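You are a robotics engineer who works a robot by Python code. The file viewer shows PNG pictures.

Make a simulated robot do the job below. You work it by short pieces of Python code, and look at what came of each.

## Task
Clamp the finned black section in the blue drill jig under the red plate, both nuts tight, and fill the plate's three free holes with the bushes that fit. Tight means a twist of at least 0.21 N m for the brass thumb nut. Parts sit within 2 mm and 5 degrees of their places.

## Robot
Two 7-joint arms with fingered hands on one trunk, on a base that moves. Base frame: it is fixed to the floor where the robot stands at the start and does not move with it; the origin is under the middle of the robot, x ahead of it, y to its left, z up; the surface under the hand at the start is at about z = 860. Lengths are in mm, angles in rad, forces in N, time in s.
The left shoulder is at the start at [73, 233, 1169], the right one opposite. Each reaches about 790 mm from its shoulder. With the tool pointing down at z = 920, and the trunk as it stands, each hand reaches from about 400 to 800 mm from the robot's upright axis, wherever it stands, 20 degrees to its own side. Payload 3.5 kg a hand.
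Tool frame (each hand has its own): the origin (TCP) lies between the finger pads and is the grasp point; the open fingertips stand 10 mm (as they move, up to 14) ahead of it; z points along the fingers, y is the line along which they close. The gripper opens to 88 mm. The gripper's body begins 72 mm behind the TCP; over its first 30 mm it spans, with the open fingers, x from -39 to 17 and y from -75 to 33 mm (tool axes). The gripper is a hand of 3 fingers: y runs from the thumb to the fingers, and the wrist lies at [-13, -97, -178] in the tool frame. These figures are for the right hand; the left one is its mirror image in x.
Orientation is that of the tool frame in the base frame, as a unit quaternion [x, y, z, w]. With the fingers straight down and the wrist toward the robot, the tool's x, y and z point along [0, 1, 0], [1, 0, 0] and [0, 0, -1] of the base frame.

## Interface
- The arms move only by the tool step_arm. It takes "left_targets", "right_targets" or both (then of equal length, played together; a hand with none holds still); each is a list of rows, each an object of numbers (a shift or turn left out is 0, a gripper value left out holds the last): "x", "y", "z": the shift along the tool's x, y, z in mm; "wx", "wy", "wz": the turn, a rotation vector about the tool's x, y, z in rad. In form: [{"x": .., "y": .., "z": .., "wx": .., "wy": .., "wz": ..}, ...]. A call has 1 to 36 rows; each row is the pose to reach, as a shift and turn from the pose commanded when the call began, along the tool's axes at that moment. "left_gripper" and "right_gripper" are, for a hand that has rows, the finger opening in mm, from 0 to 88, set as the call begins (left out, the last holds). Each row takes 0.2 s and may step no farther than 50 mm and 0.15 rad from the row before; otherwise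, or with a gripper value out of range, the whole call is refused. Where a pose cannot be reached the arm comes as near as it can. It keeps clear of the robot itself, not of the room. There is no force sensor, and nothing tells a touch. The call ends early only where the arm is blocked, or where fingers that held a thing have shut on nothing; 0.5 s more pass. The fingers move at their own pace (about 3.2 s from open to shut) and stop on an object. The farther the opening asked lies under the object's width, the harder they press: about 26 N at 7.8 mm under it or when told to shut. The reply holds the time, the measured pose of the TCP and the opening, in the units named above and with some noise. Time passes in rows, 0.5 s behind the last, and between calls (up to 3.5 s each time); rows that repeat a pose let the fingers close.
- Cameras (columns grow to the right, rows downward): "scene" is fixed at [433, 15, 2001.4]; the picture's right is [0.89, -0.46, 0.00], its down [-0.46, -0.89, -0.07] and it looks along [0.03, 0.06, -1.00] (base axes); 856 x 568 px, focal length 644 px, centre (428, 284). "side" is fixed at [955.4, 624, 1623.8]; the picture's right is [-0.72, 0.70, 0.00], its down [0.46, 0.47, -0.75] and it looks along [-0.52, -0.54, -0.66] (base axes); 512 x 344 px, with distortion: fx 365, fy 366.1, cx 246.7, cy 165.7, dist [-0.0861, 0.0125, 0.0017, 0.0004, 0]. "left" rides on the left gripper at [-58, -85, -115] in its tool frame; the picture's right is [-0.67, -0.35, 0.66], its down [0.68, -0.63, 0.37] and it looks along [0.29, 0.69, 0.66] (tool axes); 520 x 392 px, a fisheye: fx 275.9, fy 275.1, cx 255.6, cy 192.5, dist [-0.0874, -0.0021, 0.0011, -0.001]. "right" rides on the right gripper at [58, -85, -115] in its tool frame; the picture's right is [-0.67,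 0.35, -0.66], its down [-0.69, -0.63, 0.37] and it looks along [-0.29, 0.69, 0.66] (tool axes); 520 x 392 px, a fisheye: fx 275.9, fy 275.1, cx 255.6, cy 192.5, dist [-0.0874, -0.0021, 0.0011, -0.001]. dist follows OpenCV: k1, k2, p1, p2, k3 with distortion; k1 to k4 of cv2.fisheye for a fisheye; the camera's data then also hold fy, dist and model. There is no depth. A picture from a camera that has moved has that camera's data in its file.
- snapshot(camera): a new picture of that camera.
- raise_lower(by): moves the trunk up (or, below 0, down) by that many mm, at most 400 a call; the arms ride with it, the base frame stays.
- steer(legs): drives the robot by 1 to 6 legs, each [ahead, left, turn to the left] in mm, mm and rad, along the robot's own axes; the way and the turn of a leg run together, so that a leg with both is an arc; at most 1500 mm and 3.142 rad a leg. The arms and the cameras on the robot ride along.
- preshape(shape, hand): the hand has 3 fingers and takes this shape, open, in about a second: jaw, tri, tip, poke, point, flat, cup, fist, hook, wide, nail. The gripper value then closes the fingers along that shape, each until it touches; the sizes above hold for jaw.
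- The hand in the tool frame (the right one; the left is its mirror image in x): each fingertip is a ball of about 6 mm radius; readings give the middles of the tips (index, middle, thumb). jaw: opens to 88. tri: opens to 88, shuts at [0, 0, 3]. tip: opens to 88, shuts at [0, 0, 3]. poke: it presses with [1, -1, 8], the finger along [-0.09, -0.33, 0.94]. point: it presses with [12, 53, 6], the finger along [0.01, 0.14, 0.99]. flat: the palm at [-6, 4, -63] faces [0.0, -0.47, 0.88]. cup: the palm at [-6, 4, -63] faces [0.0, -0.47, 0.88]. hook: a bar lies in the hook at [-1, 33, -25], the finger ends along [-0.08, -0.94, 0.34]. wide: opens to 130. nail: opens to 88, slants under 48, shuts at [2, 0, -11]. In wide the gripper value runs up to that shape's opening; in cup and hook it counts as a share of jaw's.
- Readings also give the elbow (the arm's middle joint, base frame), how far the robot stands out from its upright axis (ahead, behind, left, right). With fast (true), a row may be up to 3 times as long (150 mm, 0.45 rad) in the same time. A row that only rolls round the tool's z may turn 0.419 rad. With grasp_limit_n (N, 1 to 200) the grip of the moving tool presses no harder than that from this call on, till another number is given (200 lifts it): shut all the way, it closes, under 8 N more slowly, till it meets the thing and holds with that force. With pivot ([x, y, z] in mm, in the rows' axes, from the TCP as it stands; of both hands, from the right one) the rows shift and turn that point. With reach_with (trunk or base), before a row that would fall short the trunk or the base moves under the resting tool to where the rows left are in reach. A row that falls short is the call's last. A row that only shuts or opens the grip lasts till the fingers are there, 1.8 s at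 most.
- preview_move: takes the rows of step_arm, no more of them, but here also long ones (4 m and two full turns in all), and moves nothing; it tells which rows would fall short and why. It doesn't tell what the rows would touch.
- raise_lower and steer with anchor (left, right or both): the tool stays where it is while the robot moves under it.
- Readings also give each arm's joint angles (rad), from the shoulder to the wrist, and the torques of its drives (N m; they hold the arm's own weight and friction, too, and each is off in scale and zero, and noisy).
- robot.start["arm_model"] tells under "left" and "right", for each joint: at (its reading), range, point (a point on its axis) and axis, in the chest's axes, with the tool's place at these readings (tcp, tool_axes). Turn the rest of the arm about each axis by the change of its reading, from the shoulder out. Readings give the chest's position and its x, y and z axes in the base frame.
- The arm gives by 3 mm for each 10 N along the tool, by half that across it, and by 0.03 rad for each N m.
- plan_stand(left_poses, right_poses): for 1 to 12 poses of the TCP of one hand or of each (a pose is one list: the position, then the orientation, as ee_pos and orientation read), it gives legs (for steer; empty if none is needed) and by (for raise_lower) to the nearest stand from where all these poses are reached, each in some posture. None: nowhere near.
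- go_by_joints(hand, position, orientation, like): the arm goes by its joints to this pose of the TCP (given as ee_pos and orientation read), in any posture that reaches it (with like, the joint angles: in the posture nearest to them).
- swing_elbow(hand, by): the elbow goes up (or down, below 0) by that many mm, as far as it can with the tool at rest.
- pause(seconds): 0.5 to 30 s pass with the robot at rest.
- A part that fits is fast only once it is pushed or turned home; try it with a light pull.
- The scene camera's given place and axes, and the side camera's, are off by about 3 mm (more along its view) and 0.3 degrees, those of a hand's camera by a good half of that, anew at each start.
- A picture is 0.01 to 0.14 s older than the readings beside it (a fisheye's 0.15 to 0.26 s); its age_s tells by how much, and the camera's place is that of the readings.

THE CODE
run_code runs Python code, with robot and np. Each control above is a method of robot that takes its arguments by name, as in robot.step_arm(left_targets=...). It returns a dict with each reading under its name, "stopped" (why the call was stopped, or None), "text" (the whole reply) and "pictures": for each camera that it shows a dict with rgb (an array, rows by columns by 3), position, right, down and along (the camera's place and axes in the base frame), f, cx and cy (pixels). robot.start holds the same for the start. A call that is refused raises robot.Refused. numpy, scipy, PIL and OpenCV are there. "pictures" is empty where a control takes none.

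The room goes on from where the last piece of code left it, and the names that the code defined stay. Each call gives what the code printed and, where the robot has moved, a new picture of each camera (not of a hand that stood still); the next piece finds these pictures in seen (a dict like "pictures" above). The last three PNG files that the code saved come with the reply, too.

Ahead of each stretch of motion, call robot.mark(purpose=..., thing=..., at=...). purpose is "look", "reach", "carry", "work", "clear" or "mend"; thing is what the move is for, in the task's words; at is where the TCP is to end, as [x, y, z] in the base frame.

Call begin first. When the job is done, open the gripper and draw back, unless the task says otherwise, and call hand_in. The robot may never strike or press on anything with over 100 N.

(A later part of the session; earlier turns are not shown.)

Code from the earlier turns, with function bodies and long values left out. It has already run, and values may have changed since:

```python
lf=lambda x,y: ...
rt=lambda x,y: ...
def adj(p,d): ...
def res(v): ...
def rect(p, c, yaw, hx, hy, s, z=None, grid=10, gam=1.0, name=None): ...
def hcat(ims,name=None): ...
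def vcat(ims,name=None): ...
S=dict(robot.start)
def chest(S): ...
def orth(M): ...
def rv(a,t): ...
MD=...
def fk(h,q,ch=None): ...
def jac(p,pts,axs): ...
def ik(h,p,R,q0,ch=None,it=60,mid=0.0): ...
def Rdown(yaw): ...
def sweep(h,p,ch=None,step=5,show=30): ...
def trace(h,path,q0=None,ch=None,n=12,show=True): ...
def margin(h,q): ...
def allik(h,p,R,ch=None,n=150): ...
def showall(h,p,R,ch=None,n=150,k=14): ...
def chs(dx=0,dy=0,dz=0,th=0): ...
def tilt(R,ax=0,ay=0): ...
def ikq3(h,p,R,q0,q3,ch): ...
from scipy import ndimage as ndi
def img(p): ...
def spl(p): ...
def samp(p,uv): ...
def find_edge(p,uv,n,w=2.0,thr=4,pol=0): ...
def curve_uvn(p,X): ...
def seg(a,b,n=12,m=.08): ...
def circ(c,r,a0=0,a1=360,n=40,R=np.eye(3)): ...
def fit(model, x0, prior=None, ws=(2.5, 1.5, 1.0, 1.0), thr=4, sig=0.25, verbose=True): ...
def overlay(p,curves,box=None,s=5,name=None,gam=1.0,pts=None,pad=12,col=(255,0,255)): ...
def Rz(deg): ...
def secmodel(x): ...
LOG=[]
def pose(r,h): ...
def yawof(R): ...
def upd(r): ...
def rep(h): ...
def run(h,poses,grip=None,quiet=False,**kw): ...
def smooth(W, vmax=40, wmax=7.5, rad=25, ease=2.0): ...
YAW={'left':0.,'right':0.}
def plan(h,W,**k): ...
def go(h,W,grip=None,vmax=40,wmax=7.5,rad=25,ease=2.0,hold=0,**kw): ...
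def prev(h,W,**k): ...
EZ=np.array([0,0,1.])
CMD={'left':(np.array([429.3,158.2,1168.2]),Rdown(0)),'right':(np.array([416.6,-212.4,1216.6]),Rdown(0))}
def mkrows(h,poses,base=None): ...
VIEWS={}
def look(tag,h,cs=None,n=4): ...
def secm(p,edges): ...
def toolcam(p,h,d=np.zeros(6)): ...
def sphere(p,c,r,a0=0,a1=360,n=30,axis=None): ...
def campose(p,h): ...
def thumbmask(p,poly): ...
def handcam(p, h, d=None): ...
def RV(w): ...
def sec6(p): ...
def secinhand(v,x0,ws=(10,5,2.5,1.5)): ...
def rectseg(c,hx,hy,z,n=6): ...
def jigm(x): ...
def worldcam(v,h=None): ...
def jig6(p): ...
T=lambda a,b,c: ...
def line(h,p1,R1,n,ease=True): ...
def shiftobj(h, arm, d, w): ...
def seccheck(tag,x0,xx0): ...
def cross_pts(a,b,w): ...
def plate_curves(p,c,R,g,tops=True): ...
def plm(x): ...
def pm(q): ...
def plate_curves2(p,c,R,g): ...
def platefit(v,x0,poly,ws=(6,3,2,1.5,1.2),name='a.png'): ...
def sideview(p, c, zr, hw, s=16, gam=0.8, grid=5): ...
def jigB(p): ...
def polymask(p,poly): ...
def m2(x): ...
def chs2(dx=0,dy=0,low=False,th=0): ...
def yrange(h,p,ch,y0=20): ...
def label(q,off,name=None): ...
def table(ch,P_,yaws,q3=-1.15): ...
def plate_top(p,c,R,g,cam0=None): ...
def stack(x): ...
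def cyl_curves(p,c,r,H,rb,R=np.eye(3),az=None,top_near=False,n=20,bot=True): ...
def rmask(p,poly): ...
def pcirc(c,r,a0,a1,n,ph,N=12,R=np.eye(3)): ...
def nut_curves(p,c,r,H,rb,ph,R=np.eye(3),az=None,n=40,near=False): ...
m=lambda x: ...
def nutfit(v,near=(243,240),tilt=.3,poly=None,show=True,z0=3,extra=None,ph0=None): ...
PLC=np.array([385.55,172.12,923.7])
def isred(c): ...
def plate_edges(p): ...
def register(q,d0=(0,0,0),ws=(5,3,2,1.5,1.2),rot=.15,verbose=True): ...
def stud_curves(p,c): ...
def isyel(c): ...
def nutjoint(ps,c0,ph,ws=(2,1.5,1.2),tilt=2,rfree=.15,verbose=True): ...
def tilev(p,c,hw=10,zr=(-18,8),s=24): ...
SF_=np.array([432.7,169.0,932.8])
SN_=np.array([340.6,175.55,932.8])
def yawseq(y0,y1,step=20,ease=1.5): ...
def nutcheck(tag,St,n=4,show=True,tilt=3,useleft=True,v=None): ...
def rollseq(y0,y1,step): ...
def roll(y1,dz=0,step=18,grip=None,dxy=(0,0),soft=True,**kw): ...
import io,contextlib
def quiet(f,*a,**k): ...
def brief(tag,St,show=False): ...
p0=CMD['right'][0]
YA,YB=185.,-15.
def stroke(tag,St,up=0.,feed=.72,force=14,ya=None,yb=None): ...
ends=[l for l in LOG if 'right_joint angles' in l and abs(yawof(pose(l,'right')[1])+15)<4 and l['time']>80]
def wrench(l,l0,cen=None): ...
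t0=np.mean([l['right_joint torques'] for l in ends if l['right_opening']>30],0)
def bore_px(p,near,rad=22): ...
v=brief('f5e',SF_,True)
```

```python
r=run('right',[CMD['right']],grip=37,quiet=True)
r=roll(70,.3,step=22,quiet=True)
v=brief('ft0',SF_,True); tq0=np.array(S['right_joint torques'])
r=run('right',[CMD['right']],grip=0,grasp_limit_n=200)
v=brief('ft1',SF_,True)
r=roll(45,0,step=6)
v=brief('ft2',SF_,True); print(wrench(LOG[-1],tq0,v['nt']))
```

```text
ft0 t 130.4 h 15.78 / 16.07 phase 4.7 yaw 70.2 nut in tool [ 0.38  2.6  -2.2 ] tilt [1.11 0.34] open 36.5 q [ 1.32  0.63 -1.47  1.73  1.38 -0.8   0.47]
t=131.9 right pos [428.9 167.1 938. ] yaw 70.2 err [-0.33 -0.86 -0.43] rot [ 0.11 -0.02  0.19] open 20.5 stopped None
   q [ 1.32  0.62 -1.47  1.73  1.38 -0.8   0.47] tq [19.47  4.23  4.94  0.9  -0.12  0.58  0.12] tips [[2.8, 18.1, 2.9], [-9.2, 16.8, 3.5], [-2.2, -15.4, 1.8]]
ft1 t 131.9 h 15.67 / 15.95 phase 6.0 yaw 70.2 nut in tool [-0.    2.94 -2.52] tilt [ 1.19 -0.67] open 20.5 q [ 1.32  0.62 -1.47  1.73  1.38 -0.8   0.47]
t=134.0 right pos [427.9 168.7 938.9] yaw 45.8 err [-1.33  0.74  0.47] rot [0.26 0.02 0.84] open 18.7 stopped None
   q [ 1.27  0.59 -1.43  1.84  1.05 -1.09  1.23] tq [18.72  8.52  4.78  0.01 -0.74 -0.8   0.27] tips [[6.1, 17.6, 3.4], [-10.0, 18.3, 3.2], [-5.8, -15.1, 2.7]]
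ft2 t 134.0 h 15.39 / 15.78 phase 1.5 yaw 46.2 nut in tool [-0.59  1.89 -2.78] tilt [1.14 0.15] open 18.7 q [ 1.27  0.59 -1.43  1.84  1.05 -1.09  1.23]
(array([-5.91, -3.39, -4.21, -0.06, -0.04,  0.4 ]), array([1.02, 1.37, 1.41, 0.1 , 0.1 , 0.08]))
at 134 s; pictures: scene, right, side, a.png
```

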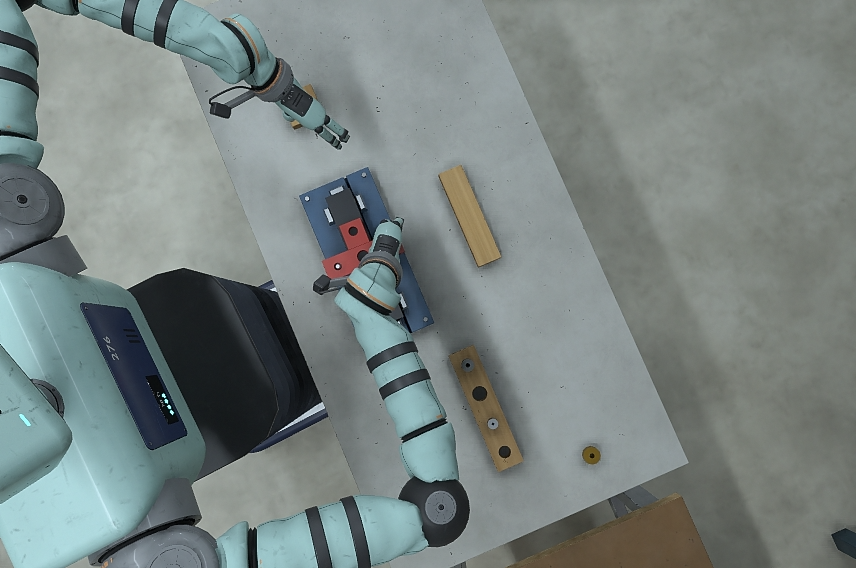

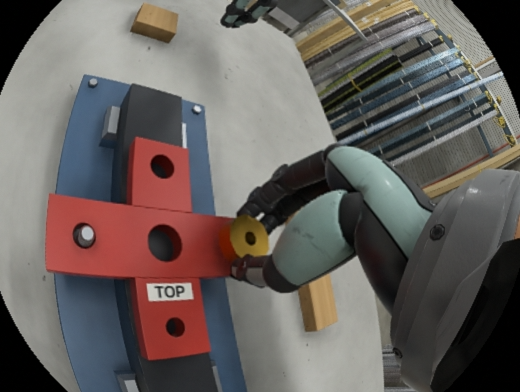

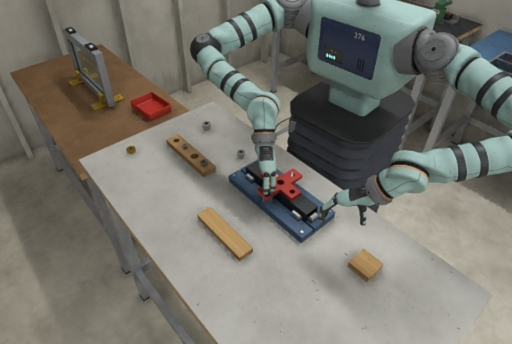

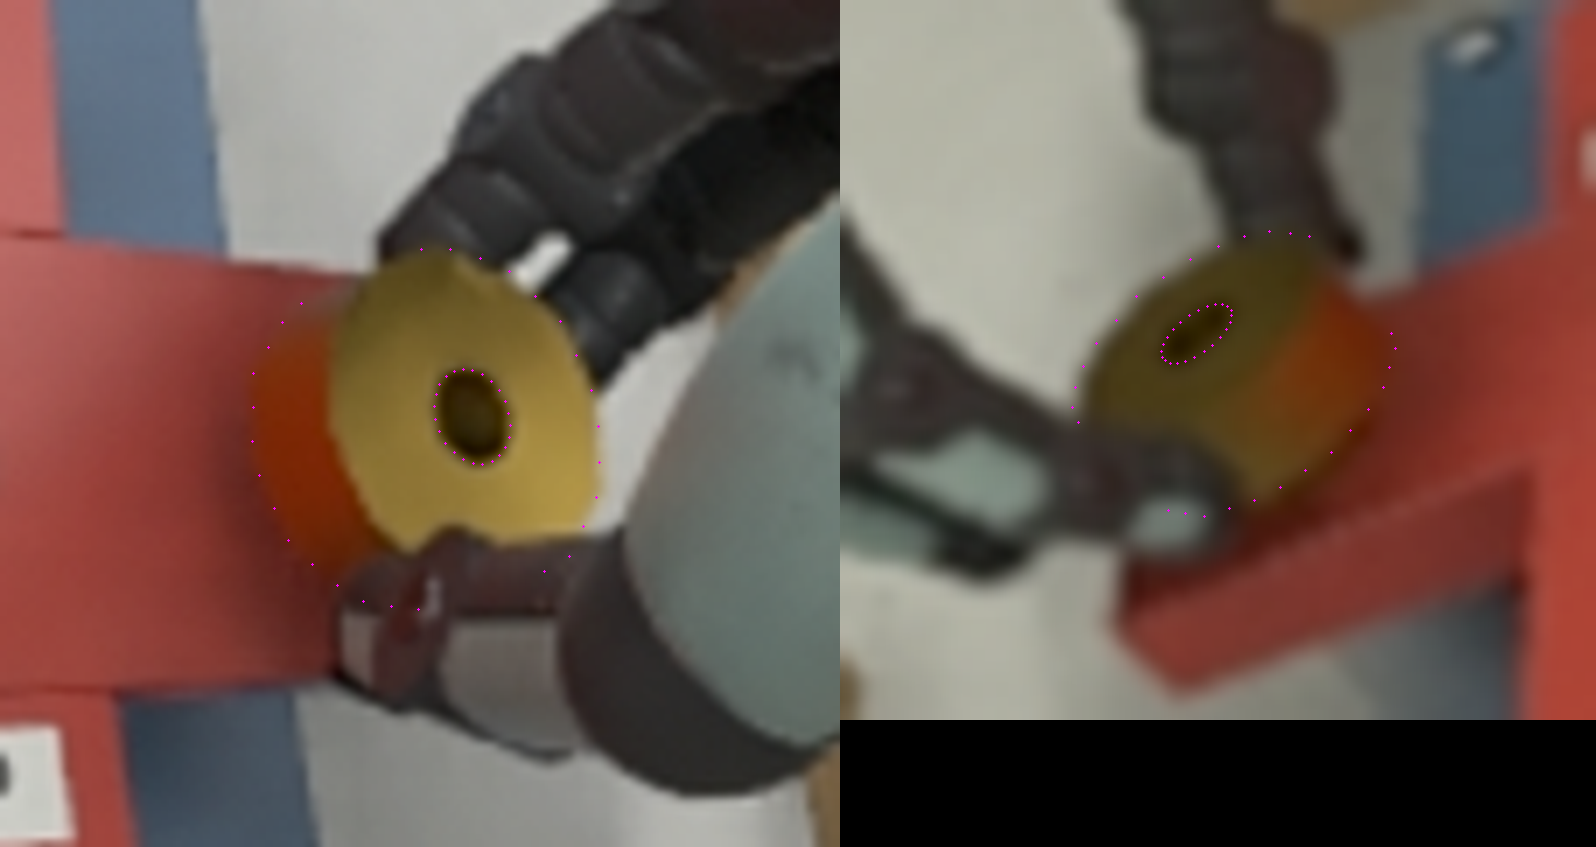

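```python
r=roll(27,0,step=6)
v=brief('ft3',SF_,True); l1=LOG[-1]; nt=v['nt']
r=run('right',[CMD['right']],grip=42)
v=brief('ft4',SF_,False); print(wrench(l1,np.array(S['right_joint torques']),nt)); print(v['qr']['regx'],v['ql']['regx'])
```

```text
t=135.8 right pos [431.1 176.  938.9] yaw 28.2 err [1.87 8.04 0.47] rot [ 0.45 -0.14  1.15] open 10.6 stopped stopped in row 5 (right hand): the held thing left the tool; the commanded pose is now the measured one
   q [ 1.24  0.51 -1.4   1.85  1.   -1.4   1.67] tq [14.18  7.91  1.84  2.3   1.25 -1.49 -0.12] tips [[5.9, 9.1, 2.0], [-9.5, 13.7, 2.8], [11.9, 10.6, -7.0]]
time: 135.8
left_ee_pos: [409.9, 387.1, 969.6]
left_orientation: [0.954, 0.301, -0.003, 0.002]
left_opening: 77.8
left_shape: jaw
left_fingertips: [[-5.3, 44.3, 3.3], [8.6, 45.0, 4.3], [-0.2, -44.5, 2.0]]
left_joint angles: [0.778, 1.463, -1.011, 2.063, 1.756, -0.764, -0.052]
left_joint torques: [8.19, 8.06, 7.64, 0.82, 0.23, 0.41, 0.07]
left_elbow: [153.6, 648.8, 1235.7]
right_ee_pos: [431.1, 176.0, 938.9]
right_orientation: [0.514, 0.858, 0.004, -0.001]
right_opening: 10.6
right_shape: jaw
right_fingertips: [[5.9, 9.1, 2.0], [-9.5, 13.7, 2.8], [11.9, 10.6, -7.0]]
right_joint angles: [1.243, 0.508, -1.403, 1.848, 1.004, -1.403, 1.672]
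right_joint torques: [14.18, 7.91, 1.84, 2.3, 1.25, -1.49, -0.12]
right_elbow: [325.2, -171.3, 1165.1]
right joints allow a turn about the tool's z of: [1.047, -5.061]
trunk travel left (down, up): [-319.0, 135.0]
robot x, y, heading: [-1.1, 122.7, -0.001]
stands out: [479.0, 230.0, 592.0, 347.0]
chest position: [-9.5, 132.8, 1243.5]
chest axes: [[0.9985, -0.0007, -0.0541], [0.0005, 1.0, -0.0032], [0.0541, 0.0032, 0.9985]]
stopped in row 5 (right hand): the held thing left the tool; the commanded pose is now the measured one
ft3 t 135.8 h 6.07 / 12.25 phase 22.4 yaw 28.4 nut in tool [-5.02 -4.15  6.7 ] tilt [3.1  0.01] open 10.6 q [ 1.24  0.51 -1.4   1.85  1.   -1.4   1.67]
t=138.4 right pos [428.8 173.  939.9] yaw 28.0 err [-0.43  5.04  1.47] rot [ 0.51 -0.04  0.99] open 43.0 stopped None
   q [ 1.24  0.51 -1.41  1.85  1.01 -1.41  1.67] tq [17.46  2.97  4.27  2.08 -0.33 -0.15  0.12] tips [[5.0, 27.6, 2.8], [-8.5, 26.7, 3.0], [0.1, -28.3, 1.7]]
ft4 t 138.4 h 15.58 / 15.76 phase 0.4 yaw 28.3 nut in tool [-2.37 -0.32 -2.43] tilt [1.15 0.26] open 43.0 q [ 1.24  0.51 -1.41  1.85  1.01 -1.41  1.67]
(array([ -9.05, -14.09,  -3.35,   0.03,   0.06,   0.18]), array([1.01, 1.19, 1.36, 0.1 , 0.1 , 0.08]))
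[ 1.66 -0.56 -3.54  0.13  0.    0.28] [ 2.35 -2.82 -0.75  0.41  0.3   0.14]
at 138 s; pictures: scene, right, side, a.png
```

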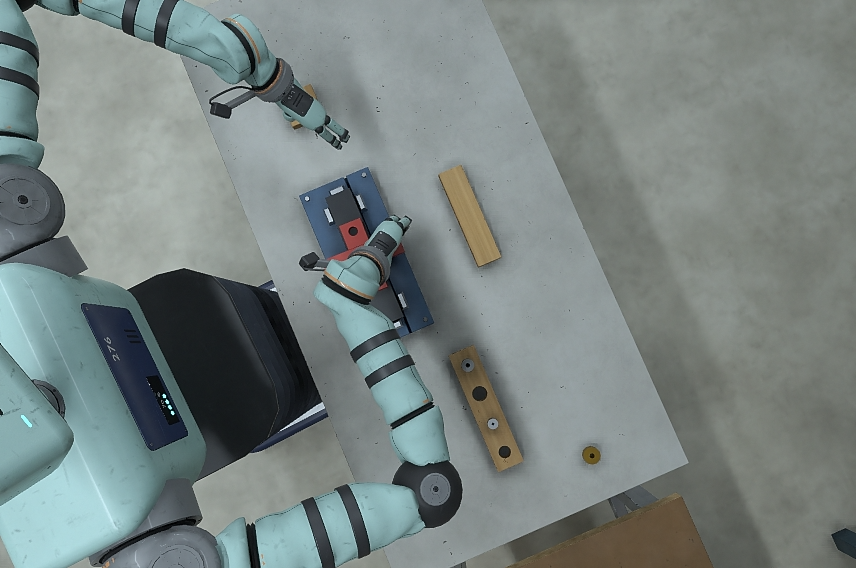

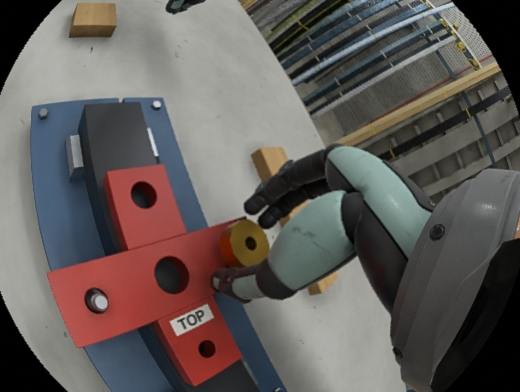

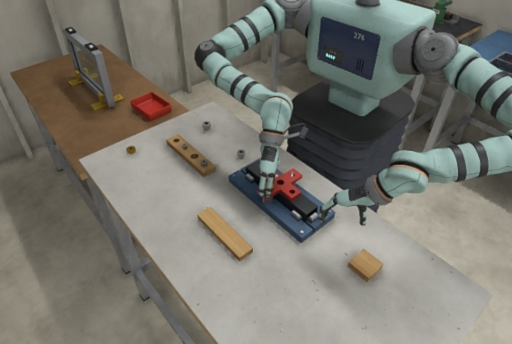

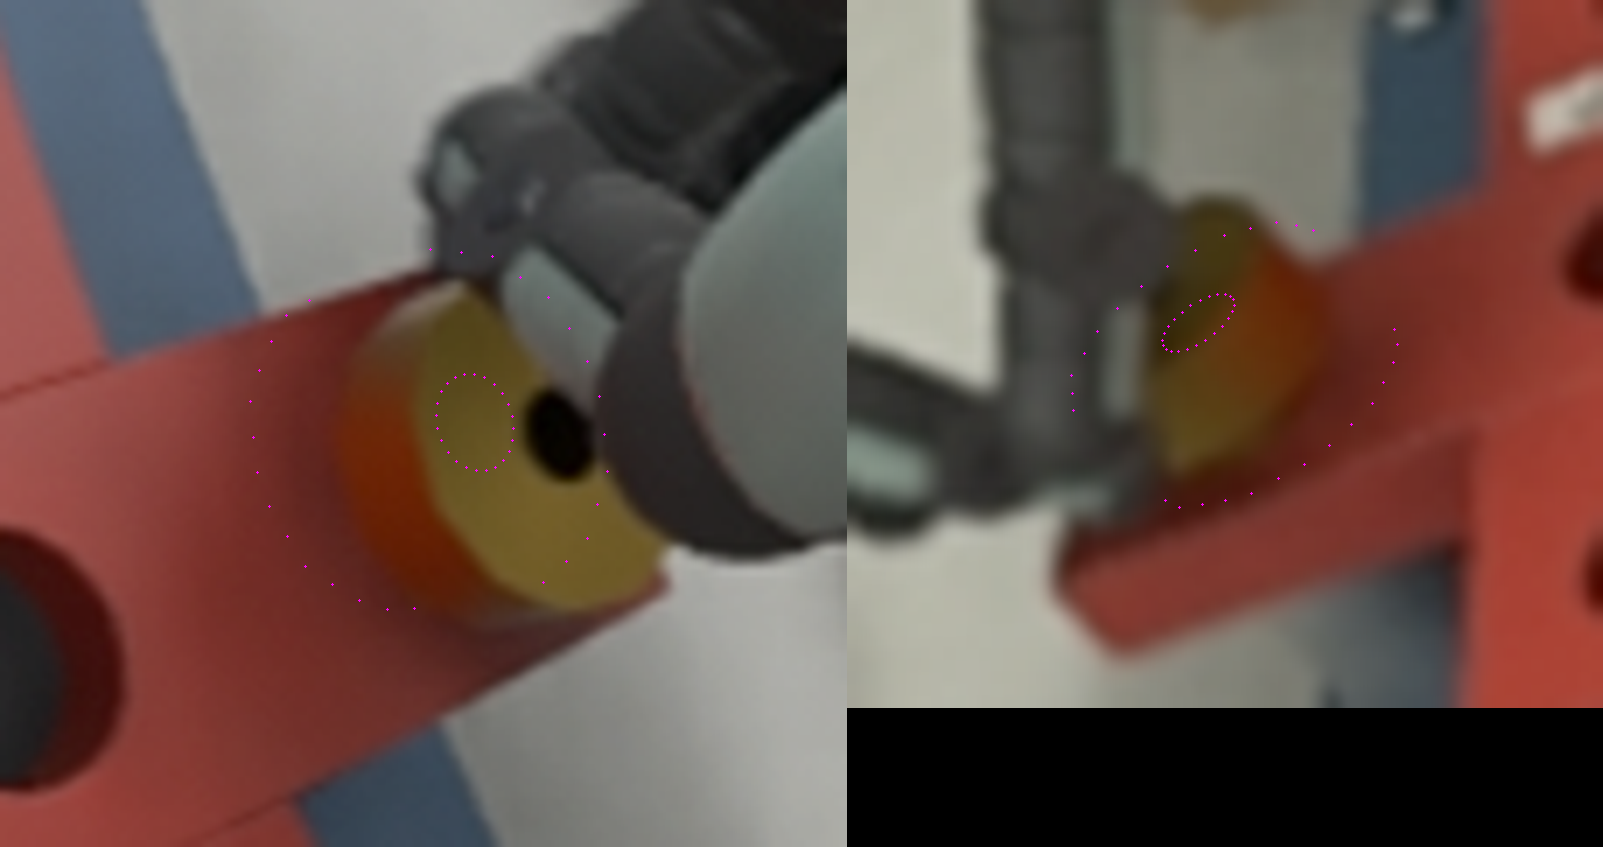

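```python
def linkframes(l):
    m=MD['right']; t,R=chest(l); q=l['right_joint angles']; F=[]
    for i in range(7):
        pt=R@m['pt'][i]+t; ax=R@m['ax'][i]; Ri=rv(m['ax'][i],q[i]-m['at'][i]); t=t+R@(m['pt'][i]-Ri@m['pt'][i]); R=R@Ri; F.append((pt/1000,ax,R))
    return F
def regr(l):
    F=linkframes(l); Y=np.zeros((7,28+7))
    for j in range(7):
        for i in range(j,7):
            Y[j,4*i]=F[j][1]@np.cross(F[i][0]-F[j][0],9.81*EZ)
            for k in range(3): Y[j,4*i+1+k]=F[j][1]@np.cross(F[i][2][:,k]*.1,9.81*EZ)
        Y[j,28+j]=.3
    return Y
SG=np.array([.5,.5,.25,.25,.07,.07,.025])
def gravfit():
    free=[l for l in LOG if l['right_opening']>30]
    Y=np.vstack([regr(l)/SG[:,None] for l in free]); b=np.concatenate([np.array(l['right_joint torques'])/SG for l in free])
    th=np.linalg.solve(Y.T@Y+.3*np.eye(35),Y.T@b); print(len(free),((Y@th-b).reshape(-1,7)*SG).std(0)); return th
GTH=gravfit()
def wrench(l,cen=(0,0,0),tors=.06):
    p,R,pts,axs=fk('right',l['right_joint angles'],chest(l)); c=p+R@np.array(cen,float)
    J=jac(c,pts,axs); J[:3]/=1000; dt=np.array(l['right_joint torques'])-regr(l)@GTH; sg=SG*1.3
    Aw=np.vstack([J.T/sg[:,None],np.diag([0,0,0,1/tors,1/tors,0])]); w=np.linalg.lstsq(Aw,np.r_[dt/sg,np.zeros(6)],rcond=None)[0]
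    return np.r_[R.T@w[:3],R.T@w[3:]],np.sqrt(np.diag(np.linalg.inv(Aw.T@Aw)))[5].round(3)
for l in LOG:
    if l['right_opening']<30 and l['time']>55:
        cen={127.4:(6.6,-.8,3),134.0:(-.6,1.9,3),135.8:(-7,-3,3)}.get(l['time'],(0,0,3)); print(l['time'],round(yawof(pose(l,'right')[1])),*wrench(l,cen),l['right_fingertips'][2])
print(v['tcp'],campose(v['right'],'right')[0],S['right_ee_pos'],[ (t,VIEWS[t]['tcp']-VIEWS[t]['cmd'][0]) for t in ('f3','f4','f5','ft0')])
```

```text
40 [0.47 0.6  0.17 0.22 0.05 0.05 0.03]
55.1 5 [-0.38 -1.39 -1.06  0.    0.01 -0.01] 0.056 [0.3, -17.0, 2.0]
60.7 175 [-0.14 -0.94 -0.48 -0.   -0.01  0.08] 0.053 [-1.1, -18.6, 0.8]
62.4 175 [ 0.41  0.32 -0.83 -0.01 -0.01  0.  ] 0.053 [0.4, -18.0, 2.3]
63.5 175 [ 2.38 -0.38 -0.03 -0.01 -0.02  0.02] 0.053 [0.4, -18.0, 2.3]
66.0 105 [ 2.28 -2.86  0.1  -0.02  0.01 -0.05] 0.053 [-0.5, -16.4, 2.6]
68.3 -5 [-3.11 -1.16  1.59 -0.   -0.01  0.1 ] 0.063 [1.7, -18.4, 1.2]
74.0 175 [ 1.39  0.   -1.79 -0.01 -0.   -0.04] 0.052 [0.2, -18.7, 2.6]
76.6 -5 [-3.65 -1.16 -0.7   0.    0.    0.  ] 0.063 [1.5, -17.6, 3.3]
82.1 -175 [-0.3  -1.97 -1.27  0.01  0.01  0.02] 0.051 [-0.3, -17.2, 1.9]
85.1 -15 [-3.86  1.28 -1.83 -0.    0.01  0.  ] 0.065 [0.7, -18.0, 1.9]
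91.0 -175 [-1.07 -1.27 -1.63 -0.01 -0.02 -0.03] 0.051 [-0.5, -18.9, 1.4]
93.8 -15 [-11.    -2.64  -0.31  -0.    -0.     0.19] 0.062 [1.7, -18.5, 1.5]
99.3 -175 [ 0.09 -1.06 -0.82  0.    0.01 -0.04] 0.05 [0.1, -19.6, 1.5]
102.1 -15 [-5.78  0.37 -1.35  0.   -0.01  0.05] 0.06 [0.6, -16.1, 2.1]
107.8 -175 [-1.09 -3.   -0.99 -0.01 -0.02  0.04] 0.05 [0.9, -18.9, 1.8]
110.6 -15 [-10.31  -2.95  -3.32  -0.    -0.01   0.14] 0.061 [2.5, -19.5, 3.2]
115.9 -175 [ 0.54 -2.46 -2.83  0.   -0.01  0.01] 0.05 [0.2, -18.9, 3.0]
118.7 -15 [-4.53  0.42 -0.83 -0.02 -0.01  0.07] 0.063 [2.7, -18.4, 1.0]
124.6 -175 [-0.75 -0.4  -0.74 -0.   -0.01  0.06] 0.051 [0.6, -18.2, 2.1]
127.4 -15 [13.63 -2.06  2.06 -0.02 -0.03  0.18] 0.061 [-6.6, -15.1, 1.6]
131.9 70 [-0.39  1.89 -0.18  0.    0.02  0.01] 0.057 [-2.2, -15.4, 1.8]
134.0 46 [-5.2  -1.49 -2.79 -0.01  0.01  0.41] 0.055 [-5.8, -15.1, 2.7]
135.8 28 [ -8.74 -14.43  -3.8    0.02   0.02   0.19] 0.055 [11.9, 10.6, -7.0]
[431.86 171.26 936.86] [430.16 171.02 940.43] [428.8, 173.0, 939.9] [('f3', array([ 3.31,  0.71, -0.6 ])), ('f4', array([ 2.7 ,  0.6 , -1.29])), ('f5', array([ 3.29, -0.35, -2.31])), ('ft0', array([ 2.96, -1.55, -1.14]))]
at 138 s; pictures: none, as the robot has not moved
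```

```python
CMD['right']=(np.array([428.9,171.5,938.8]),RV([.35,-.1,0])@Rdown(28)); YAW['right']=28.
p0,R0=CMD['right']; NY=-5.
N2=np.array([579.5-3.5,-310.3,873.5])-Rdown(NY)@[-.8,.8,0]
robot.mark(purpose='reach',thing='second brass thumb nut',at=N2.tolist())
W=[(p0+[0,0,45],28),(N2+[-15,45,95],NY+3),(N2+[0,0,28],NY)]
ps=plan('right',W,rad=30,ease=2.5); ps+=[ps[-1]]
ps=[(p,RV(np.array([.35,-.1,0])*max(0,1-(i+1)/6))@R) for i,(p,R) in enumerate(ps)]
print(robot.preview_move(right_targets=mkrows('right',ps+[(N2,Rdown(NY))]))['text'].split('\n')[0])
r=run('right',ps)
v=look('m1','right'); x=nutfit(v,near=(220,250),z0=-25)
```

```text
every row is in reach
t=143.1 right pos [ 575.7 -307.9  901.4] yaw -4.9 err [ 0.43  1.53 -0.1 ] rot [0.41 0.06 0.13] open 43.0 stopped None
   q [ 0.98  1.2  -1.3   1.26  1.35 -0.64  0.78] tq [16.48 11.19  3.91  0.05  0.03  0.11  0.05] tips [[5.0, 27.6, 2.8], [-8.5, 26.7, 3.0], [0.1, -28.3, 1.7]]
nut: rel [  0.07  -1.08 -25.8 ] tool [-1.24  0.23 25.8 ] phase 3.9 tilt [-0.07  0.01] world [ 575.55 -310.11  878.  ] res 0.15
at 143 s; pictures: scene, right, side, a.png
```

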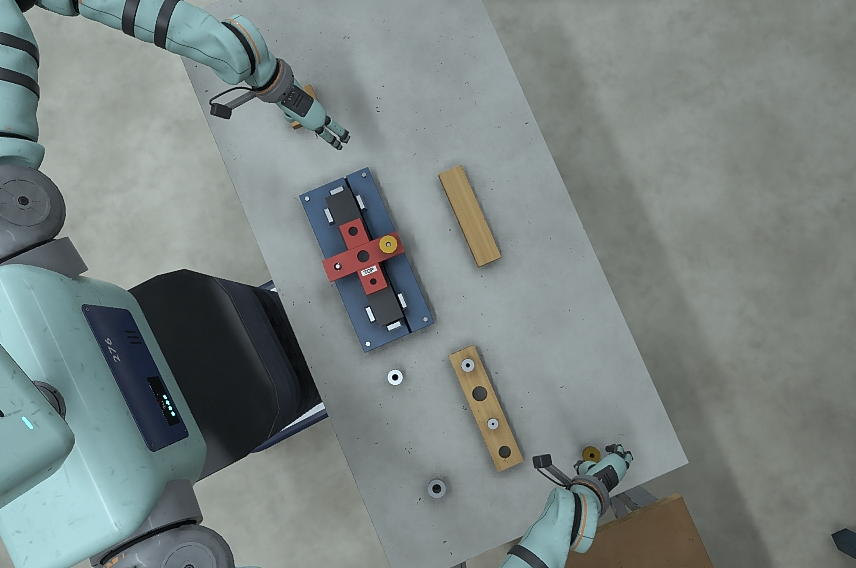

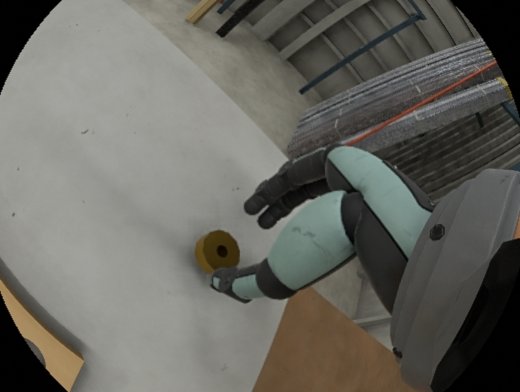

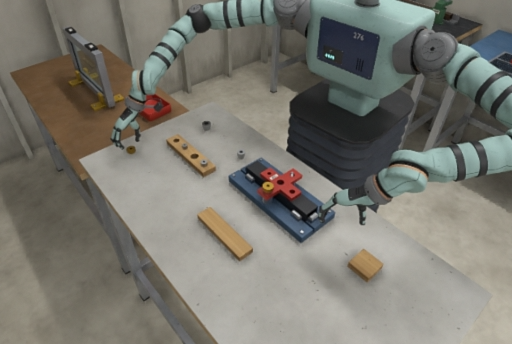

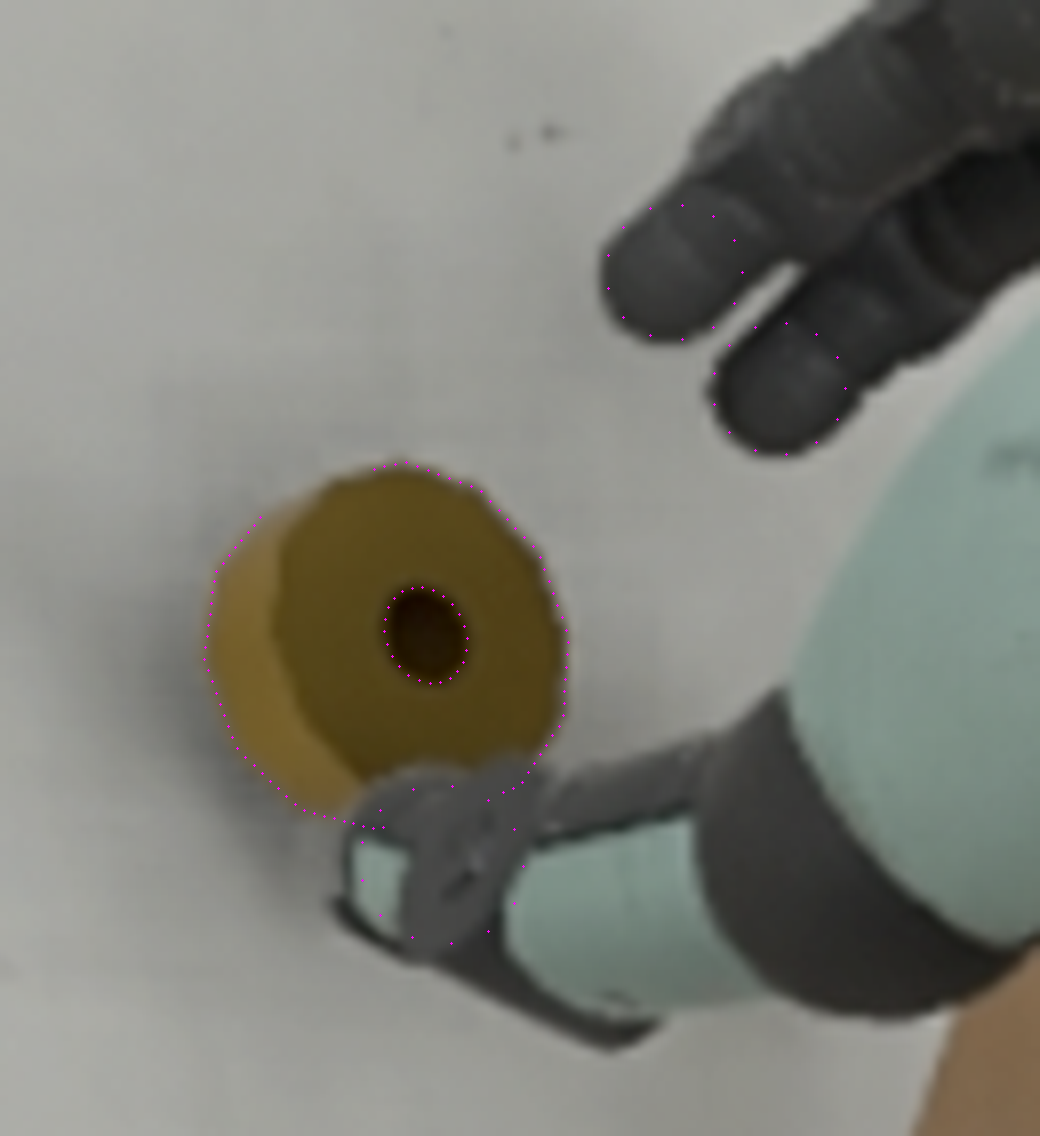

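```python
p0,R0=CMD['right']; N2=p0+R0@[-.5,-.4,29.5]
r=run('right',line('right',N2,R0,4),quiet=True)
r=run('right',[CMD['right']],grip=0,grasp_limit_n=14)
v=look('m2','right',['right']); x=nutfit(v,tilt=3)
H2=np.r_[SN_[:2]-[3.3,.3],952.6]
for ymax,ymin in [(185,5),(190,0),(195,-5)]:
    ps=plan('right',[(N2+[0,0,40],NY),(N2+[-60,110,110],NY+30),(H2+[8,-15,32],ymax-8),(H2,ymax)],vmax=60,wmax=16)
    ps+=[(H2-[0,0,12],Rdown(y)) for y in list(np.linspace(ymax,ymin,7))+list(np.linspace(ymin,ymax,7)[1:])+list(np.linspace(ymax,ymin,7)[1:])]
    print(ymax,ymin,len(ps),robot.preview_move(right_targets=mkrows('right',ps[:30]))['text'].split('\n')[0])
```

```text
t=145.9 right pos [ 574.7 -309.2  869.8] yaw -4.9 err [-0.13  0.7  -2.2 ] rot [0.41 0.06 0.13] open 22.4 stopped None
   q [ 0.94  1.14 -1.3   1.19  1.31 -0.58  0.76] tq [16.54 11.63  3.3   0.33 -0.05  0.27  0.04] tips [[5.0, 16.0, 3.2], [-9.8, 15.6, 2.9], [-0.1, -19.3, 2.3]]
nut: rel [-0.67 -1.6   5.74] tool [-1.62 -0.55 -5.75] phase 4.2 tilt [ 0.22 -0.27] world [ 575.03 -310.25  878.07] res 0.28
185 5 36 every row is in reach
190 0 36 every row is in reach
195 -5 36 every row is in reach
at 146 s; pictures: scene, right, side, a.png
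```

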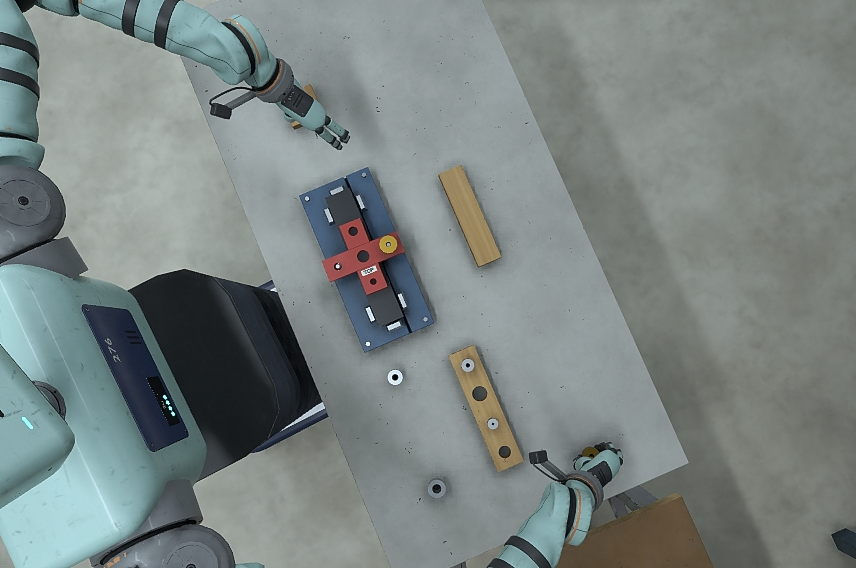

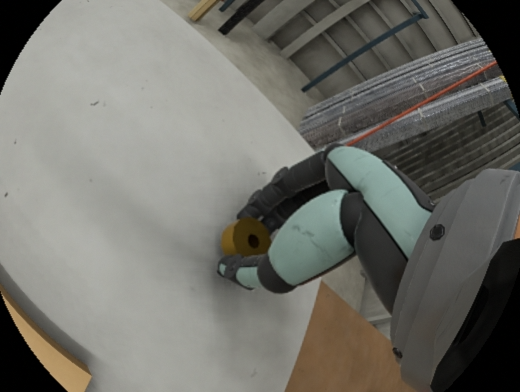

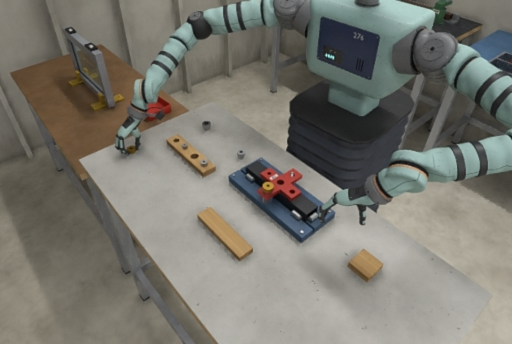

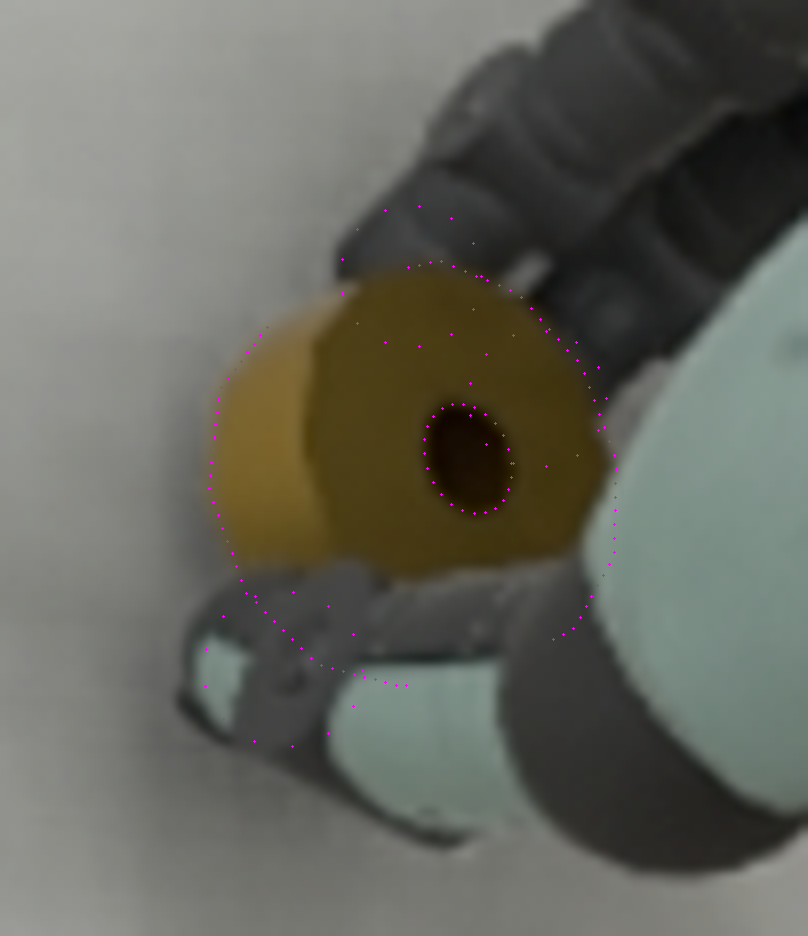

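```python
Y2=185.; NT=np.array([-1.3,-.3,0])
H2=np.r_[SN_[:2]-[3.3,.3],951.5]-Rdown(Y2)@NT
W=[(N2+[0,0,40],NY),(N2+[-60,110,110],NY+30),(H2+[8,-15,32],Y2-8),(H2,Y2)]
prev('right',W,vmax=32,wmax=8)
robot.mark(purpose='carry',thing='second brass thumb nut',at=(H2-[0,0,9]).tolist())
r=go('right',W,vmax=32,wmax=8,ease=2.5,hold=1)
v,x=nutcheck('m3',SN_)
```

```text
31 rows: every row is in reach
Traceback (most recent call last):
  File "code73", line 7, in <module>
    r=go('right',W,vmax=32,wmax=8,ease=2.5,hold=1)
  File "code10", line 38, in go
    r=run(h,ps,grip,**kw); YAW[h]=W[-1][1]; return r
  File "code10", line 16, in run
    r=robot.step_arm(**a,**kw); upd(r); CMD[h]=(np.array(poses[-1][0],float),poses[-1][1]); run.r=r
Refused: row 1 steps farther than a row can; nothing moved
at 146 s; pictures: scene, side
```

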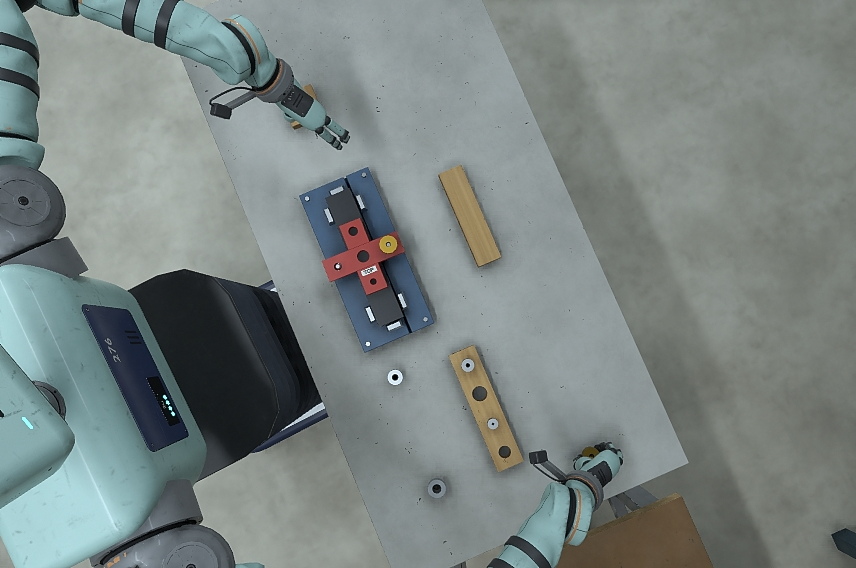

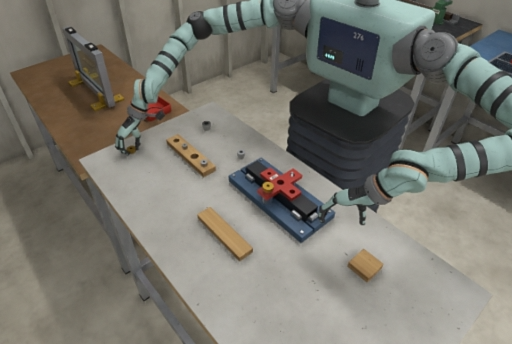

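```python
YAW['right']=-5.
def run(h,poses,grip=None,quiet=False,**kw):
    a={h+'_targets':mkrows(h,poses)}
    if grip is not None: a[h+'_gripper']=float(grip)
    r=robot.step_arm(**a,**kw); upd(r); CMD[h]=(np.array(poses[-1][0],float),poses[-1][1])
    for p,R in poses: YAW[h]+=(yawof(R)-YAW[h]+180)%360-180
    if not quiet: rep(h)
    if r['stopped']: print(r['text']); raise RuntimeError('stopped')
    return r
prev('right',W,vmax=32,wmax=8)
r=go('right',W,vmax=32,wmax=8,ease=2.5,hold=1)
v,x=nutcheck('m3',SN_)
```

```text
28 rows: every row is in reach
t=153.0 right pos [338.3 176.6 950.8] yaw -175.4 err [ 1.19  2.67 -0.7 ] rot [-0.08 -0.08 -0.38] open 20.4 stopped None
   q [ 1.37  0.22 -1.35  1.28  2.62 -2.02 -1.24] tq [18.18  2.85  3.61  1.12  0.52  0.03  0.09] tips [[5.0, 14.6, 3.2], [-9.5, 14.7, 2.7], [-0.1, -19.3, 2.3]]
nut: rel [0.98 2.31 5.77] tool [-2.24 -1.18 -5.76] phase 13.2 tilt [-3.44  0.46] world [338.64 176.44 959.07] res 0.30
reg [ 3.43  2.94 -3.48 -0.25  0.07  0.34] n 234 med 0.13
reg [ 2.44 -1.04 -2.84  0.1   0.19  0.03] n 223 med 0.22
nut joint [341.51 178.44 955.22  12.3   -1.89  -0.62  15.28] sd [0.06 0.04 0.04 1.12 0.46 0.46 0.08]
nut top - stud tip [ 0.91  2.89 22.42] (right only [ 1.01  2.78 22.65] ) over plate 31.52 tcp-cmd [ 3.52  2.06 -1.81] nut in tool [-2.36 -1.09 -5.53] yaw -175.0
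if on the axis: over plate 32.23 side miss [1.5  2.55] phase 12.3
at 153 s; pictures: scene, right, side, a.png
```

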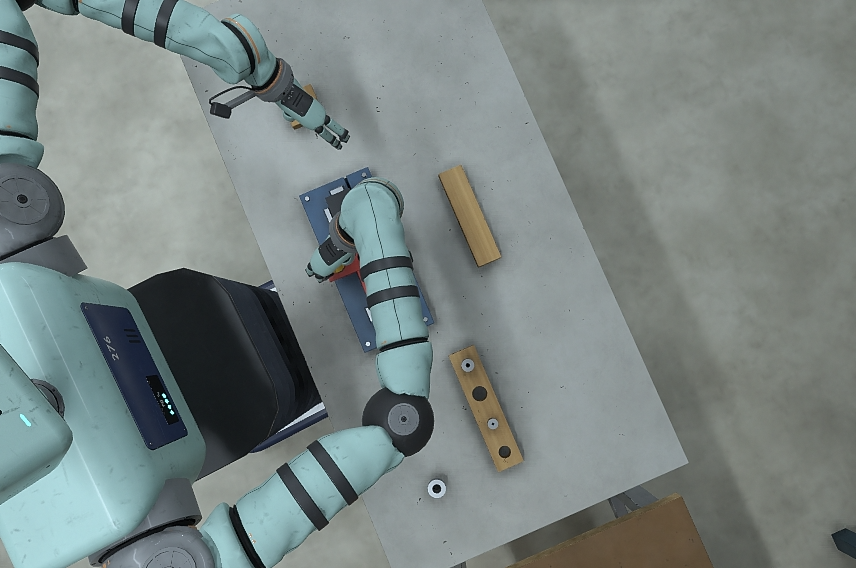

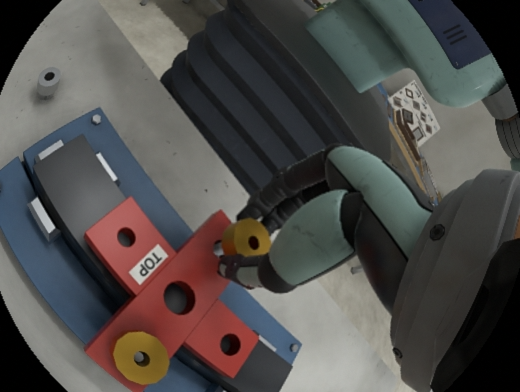

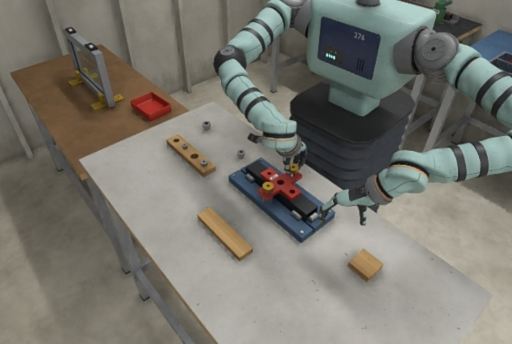

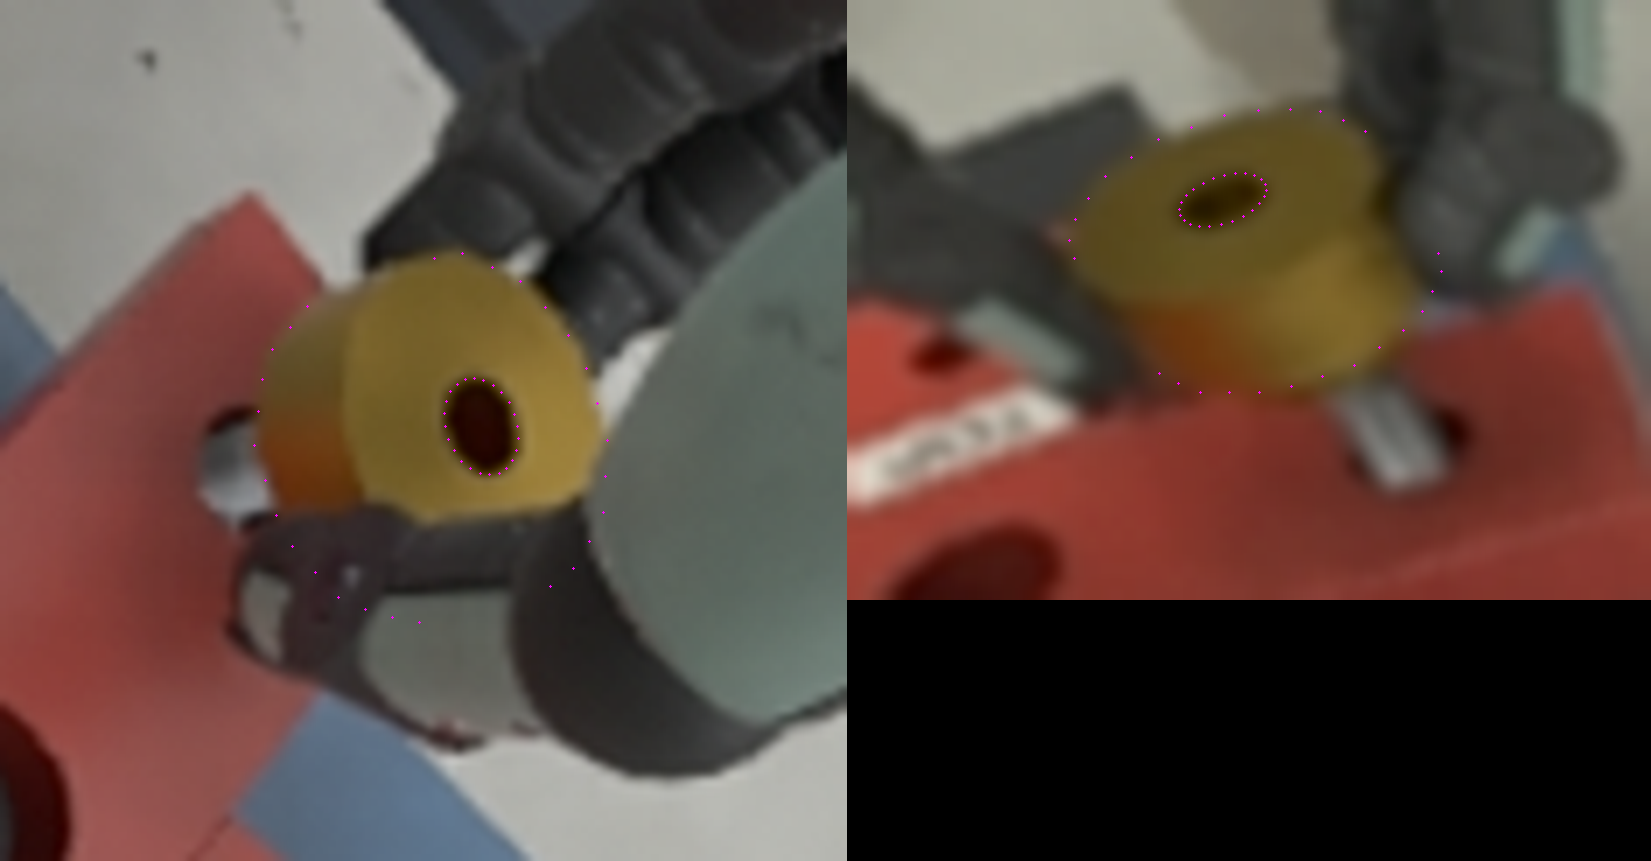

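```python
p1,R1=shiftobj('right',np.array([1,2.3,5.7]),[-.95,-2.85,-4.3],[2.4,0,0])
r=run('right',line('right',p1,R1,3)+[(p1,R1)])
v,x=nutcheck('m4',SN_)
```

```text
t=154.0 right pos [336.9 174.3 946. ] yaw -175.1 err [ 0.74  2.98 -1.11] rot [ 0.12 -0.13 -0.06] open 20.4 stopped None
   q [ 1.34  0.24 -1.33  1.31  2.57 -2.   -1.28] tq [17.6   3.39  4.06  1.81  0.38  0.15  0.06] tips [[5.0, 14.6, 3.2], [-9.5, 14.7, 2.7], [-0.1, -19.3, 2.3]]
nut: rel [0.96 2.06 5.88] tool [-2.24 -1.18 -5.78] phase 15.0 tilt [-1.61  0.34] world [339.28 175.24 953.7 ] res 0.28
reg [ 3.12  1.26 -2.68 -0.45  0.49  0.34] n 257 med 0.12
reg [ 2.05 -1.59  0.43  0.6   0.29  0.1 ] n 222 med 0.22
nut joint [340.97 175.09 951.18  12.48  -0.13   0.08  15.13] sd [0.06 0.05 0.04 0.9  0.37 0.37 0.06]
nut top - stud tip [ 0.37 -0.46 18.38] (right only [ 0.5  -0.48 18.56] ) over plate 27.48 tcp-cmd [ 3.94  1.64 -1.61] nut in tool [-2.26 -1.06 -5.6 ] yaw -174.6
if on the axis: over plate 26.93 side miss [-0.1  -0.16] phase 12.5
at 154 s; pictures: scene, right, side, a.png
```

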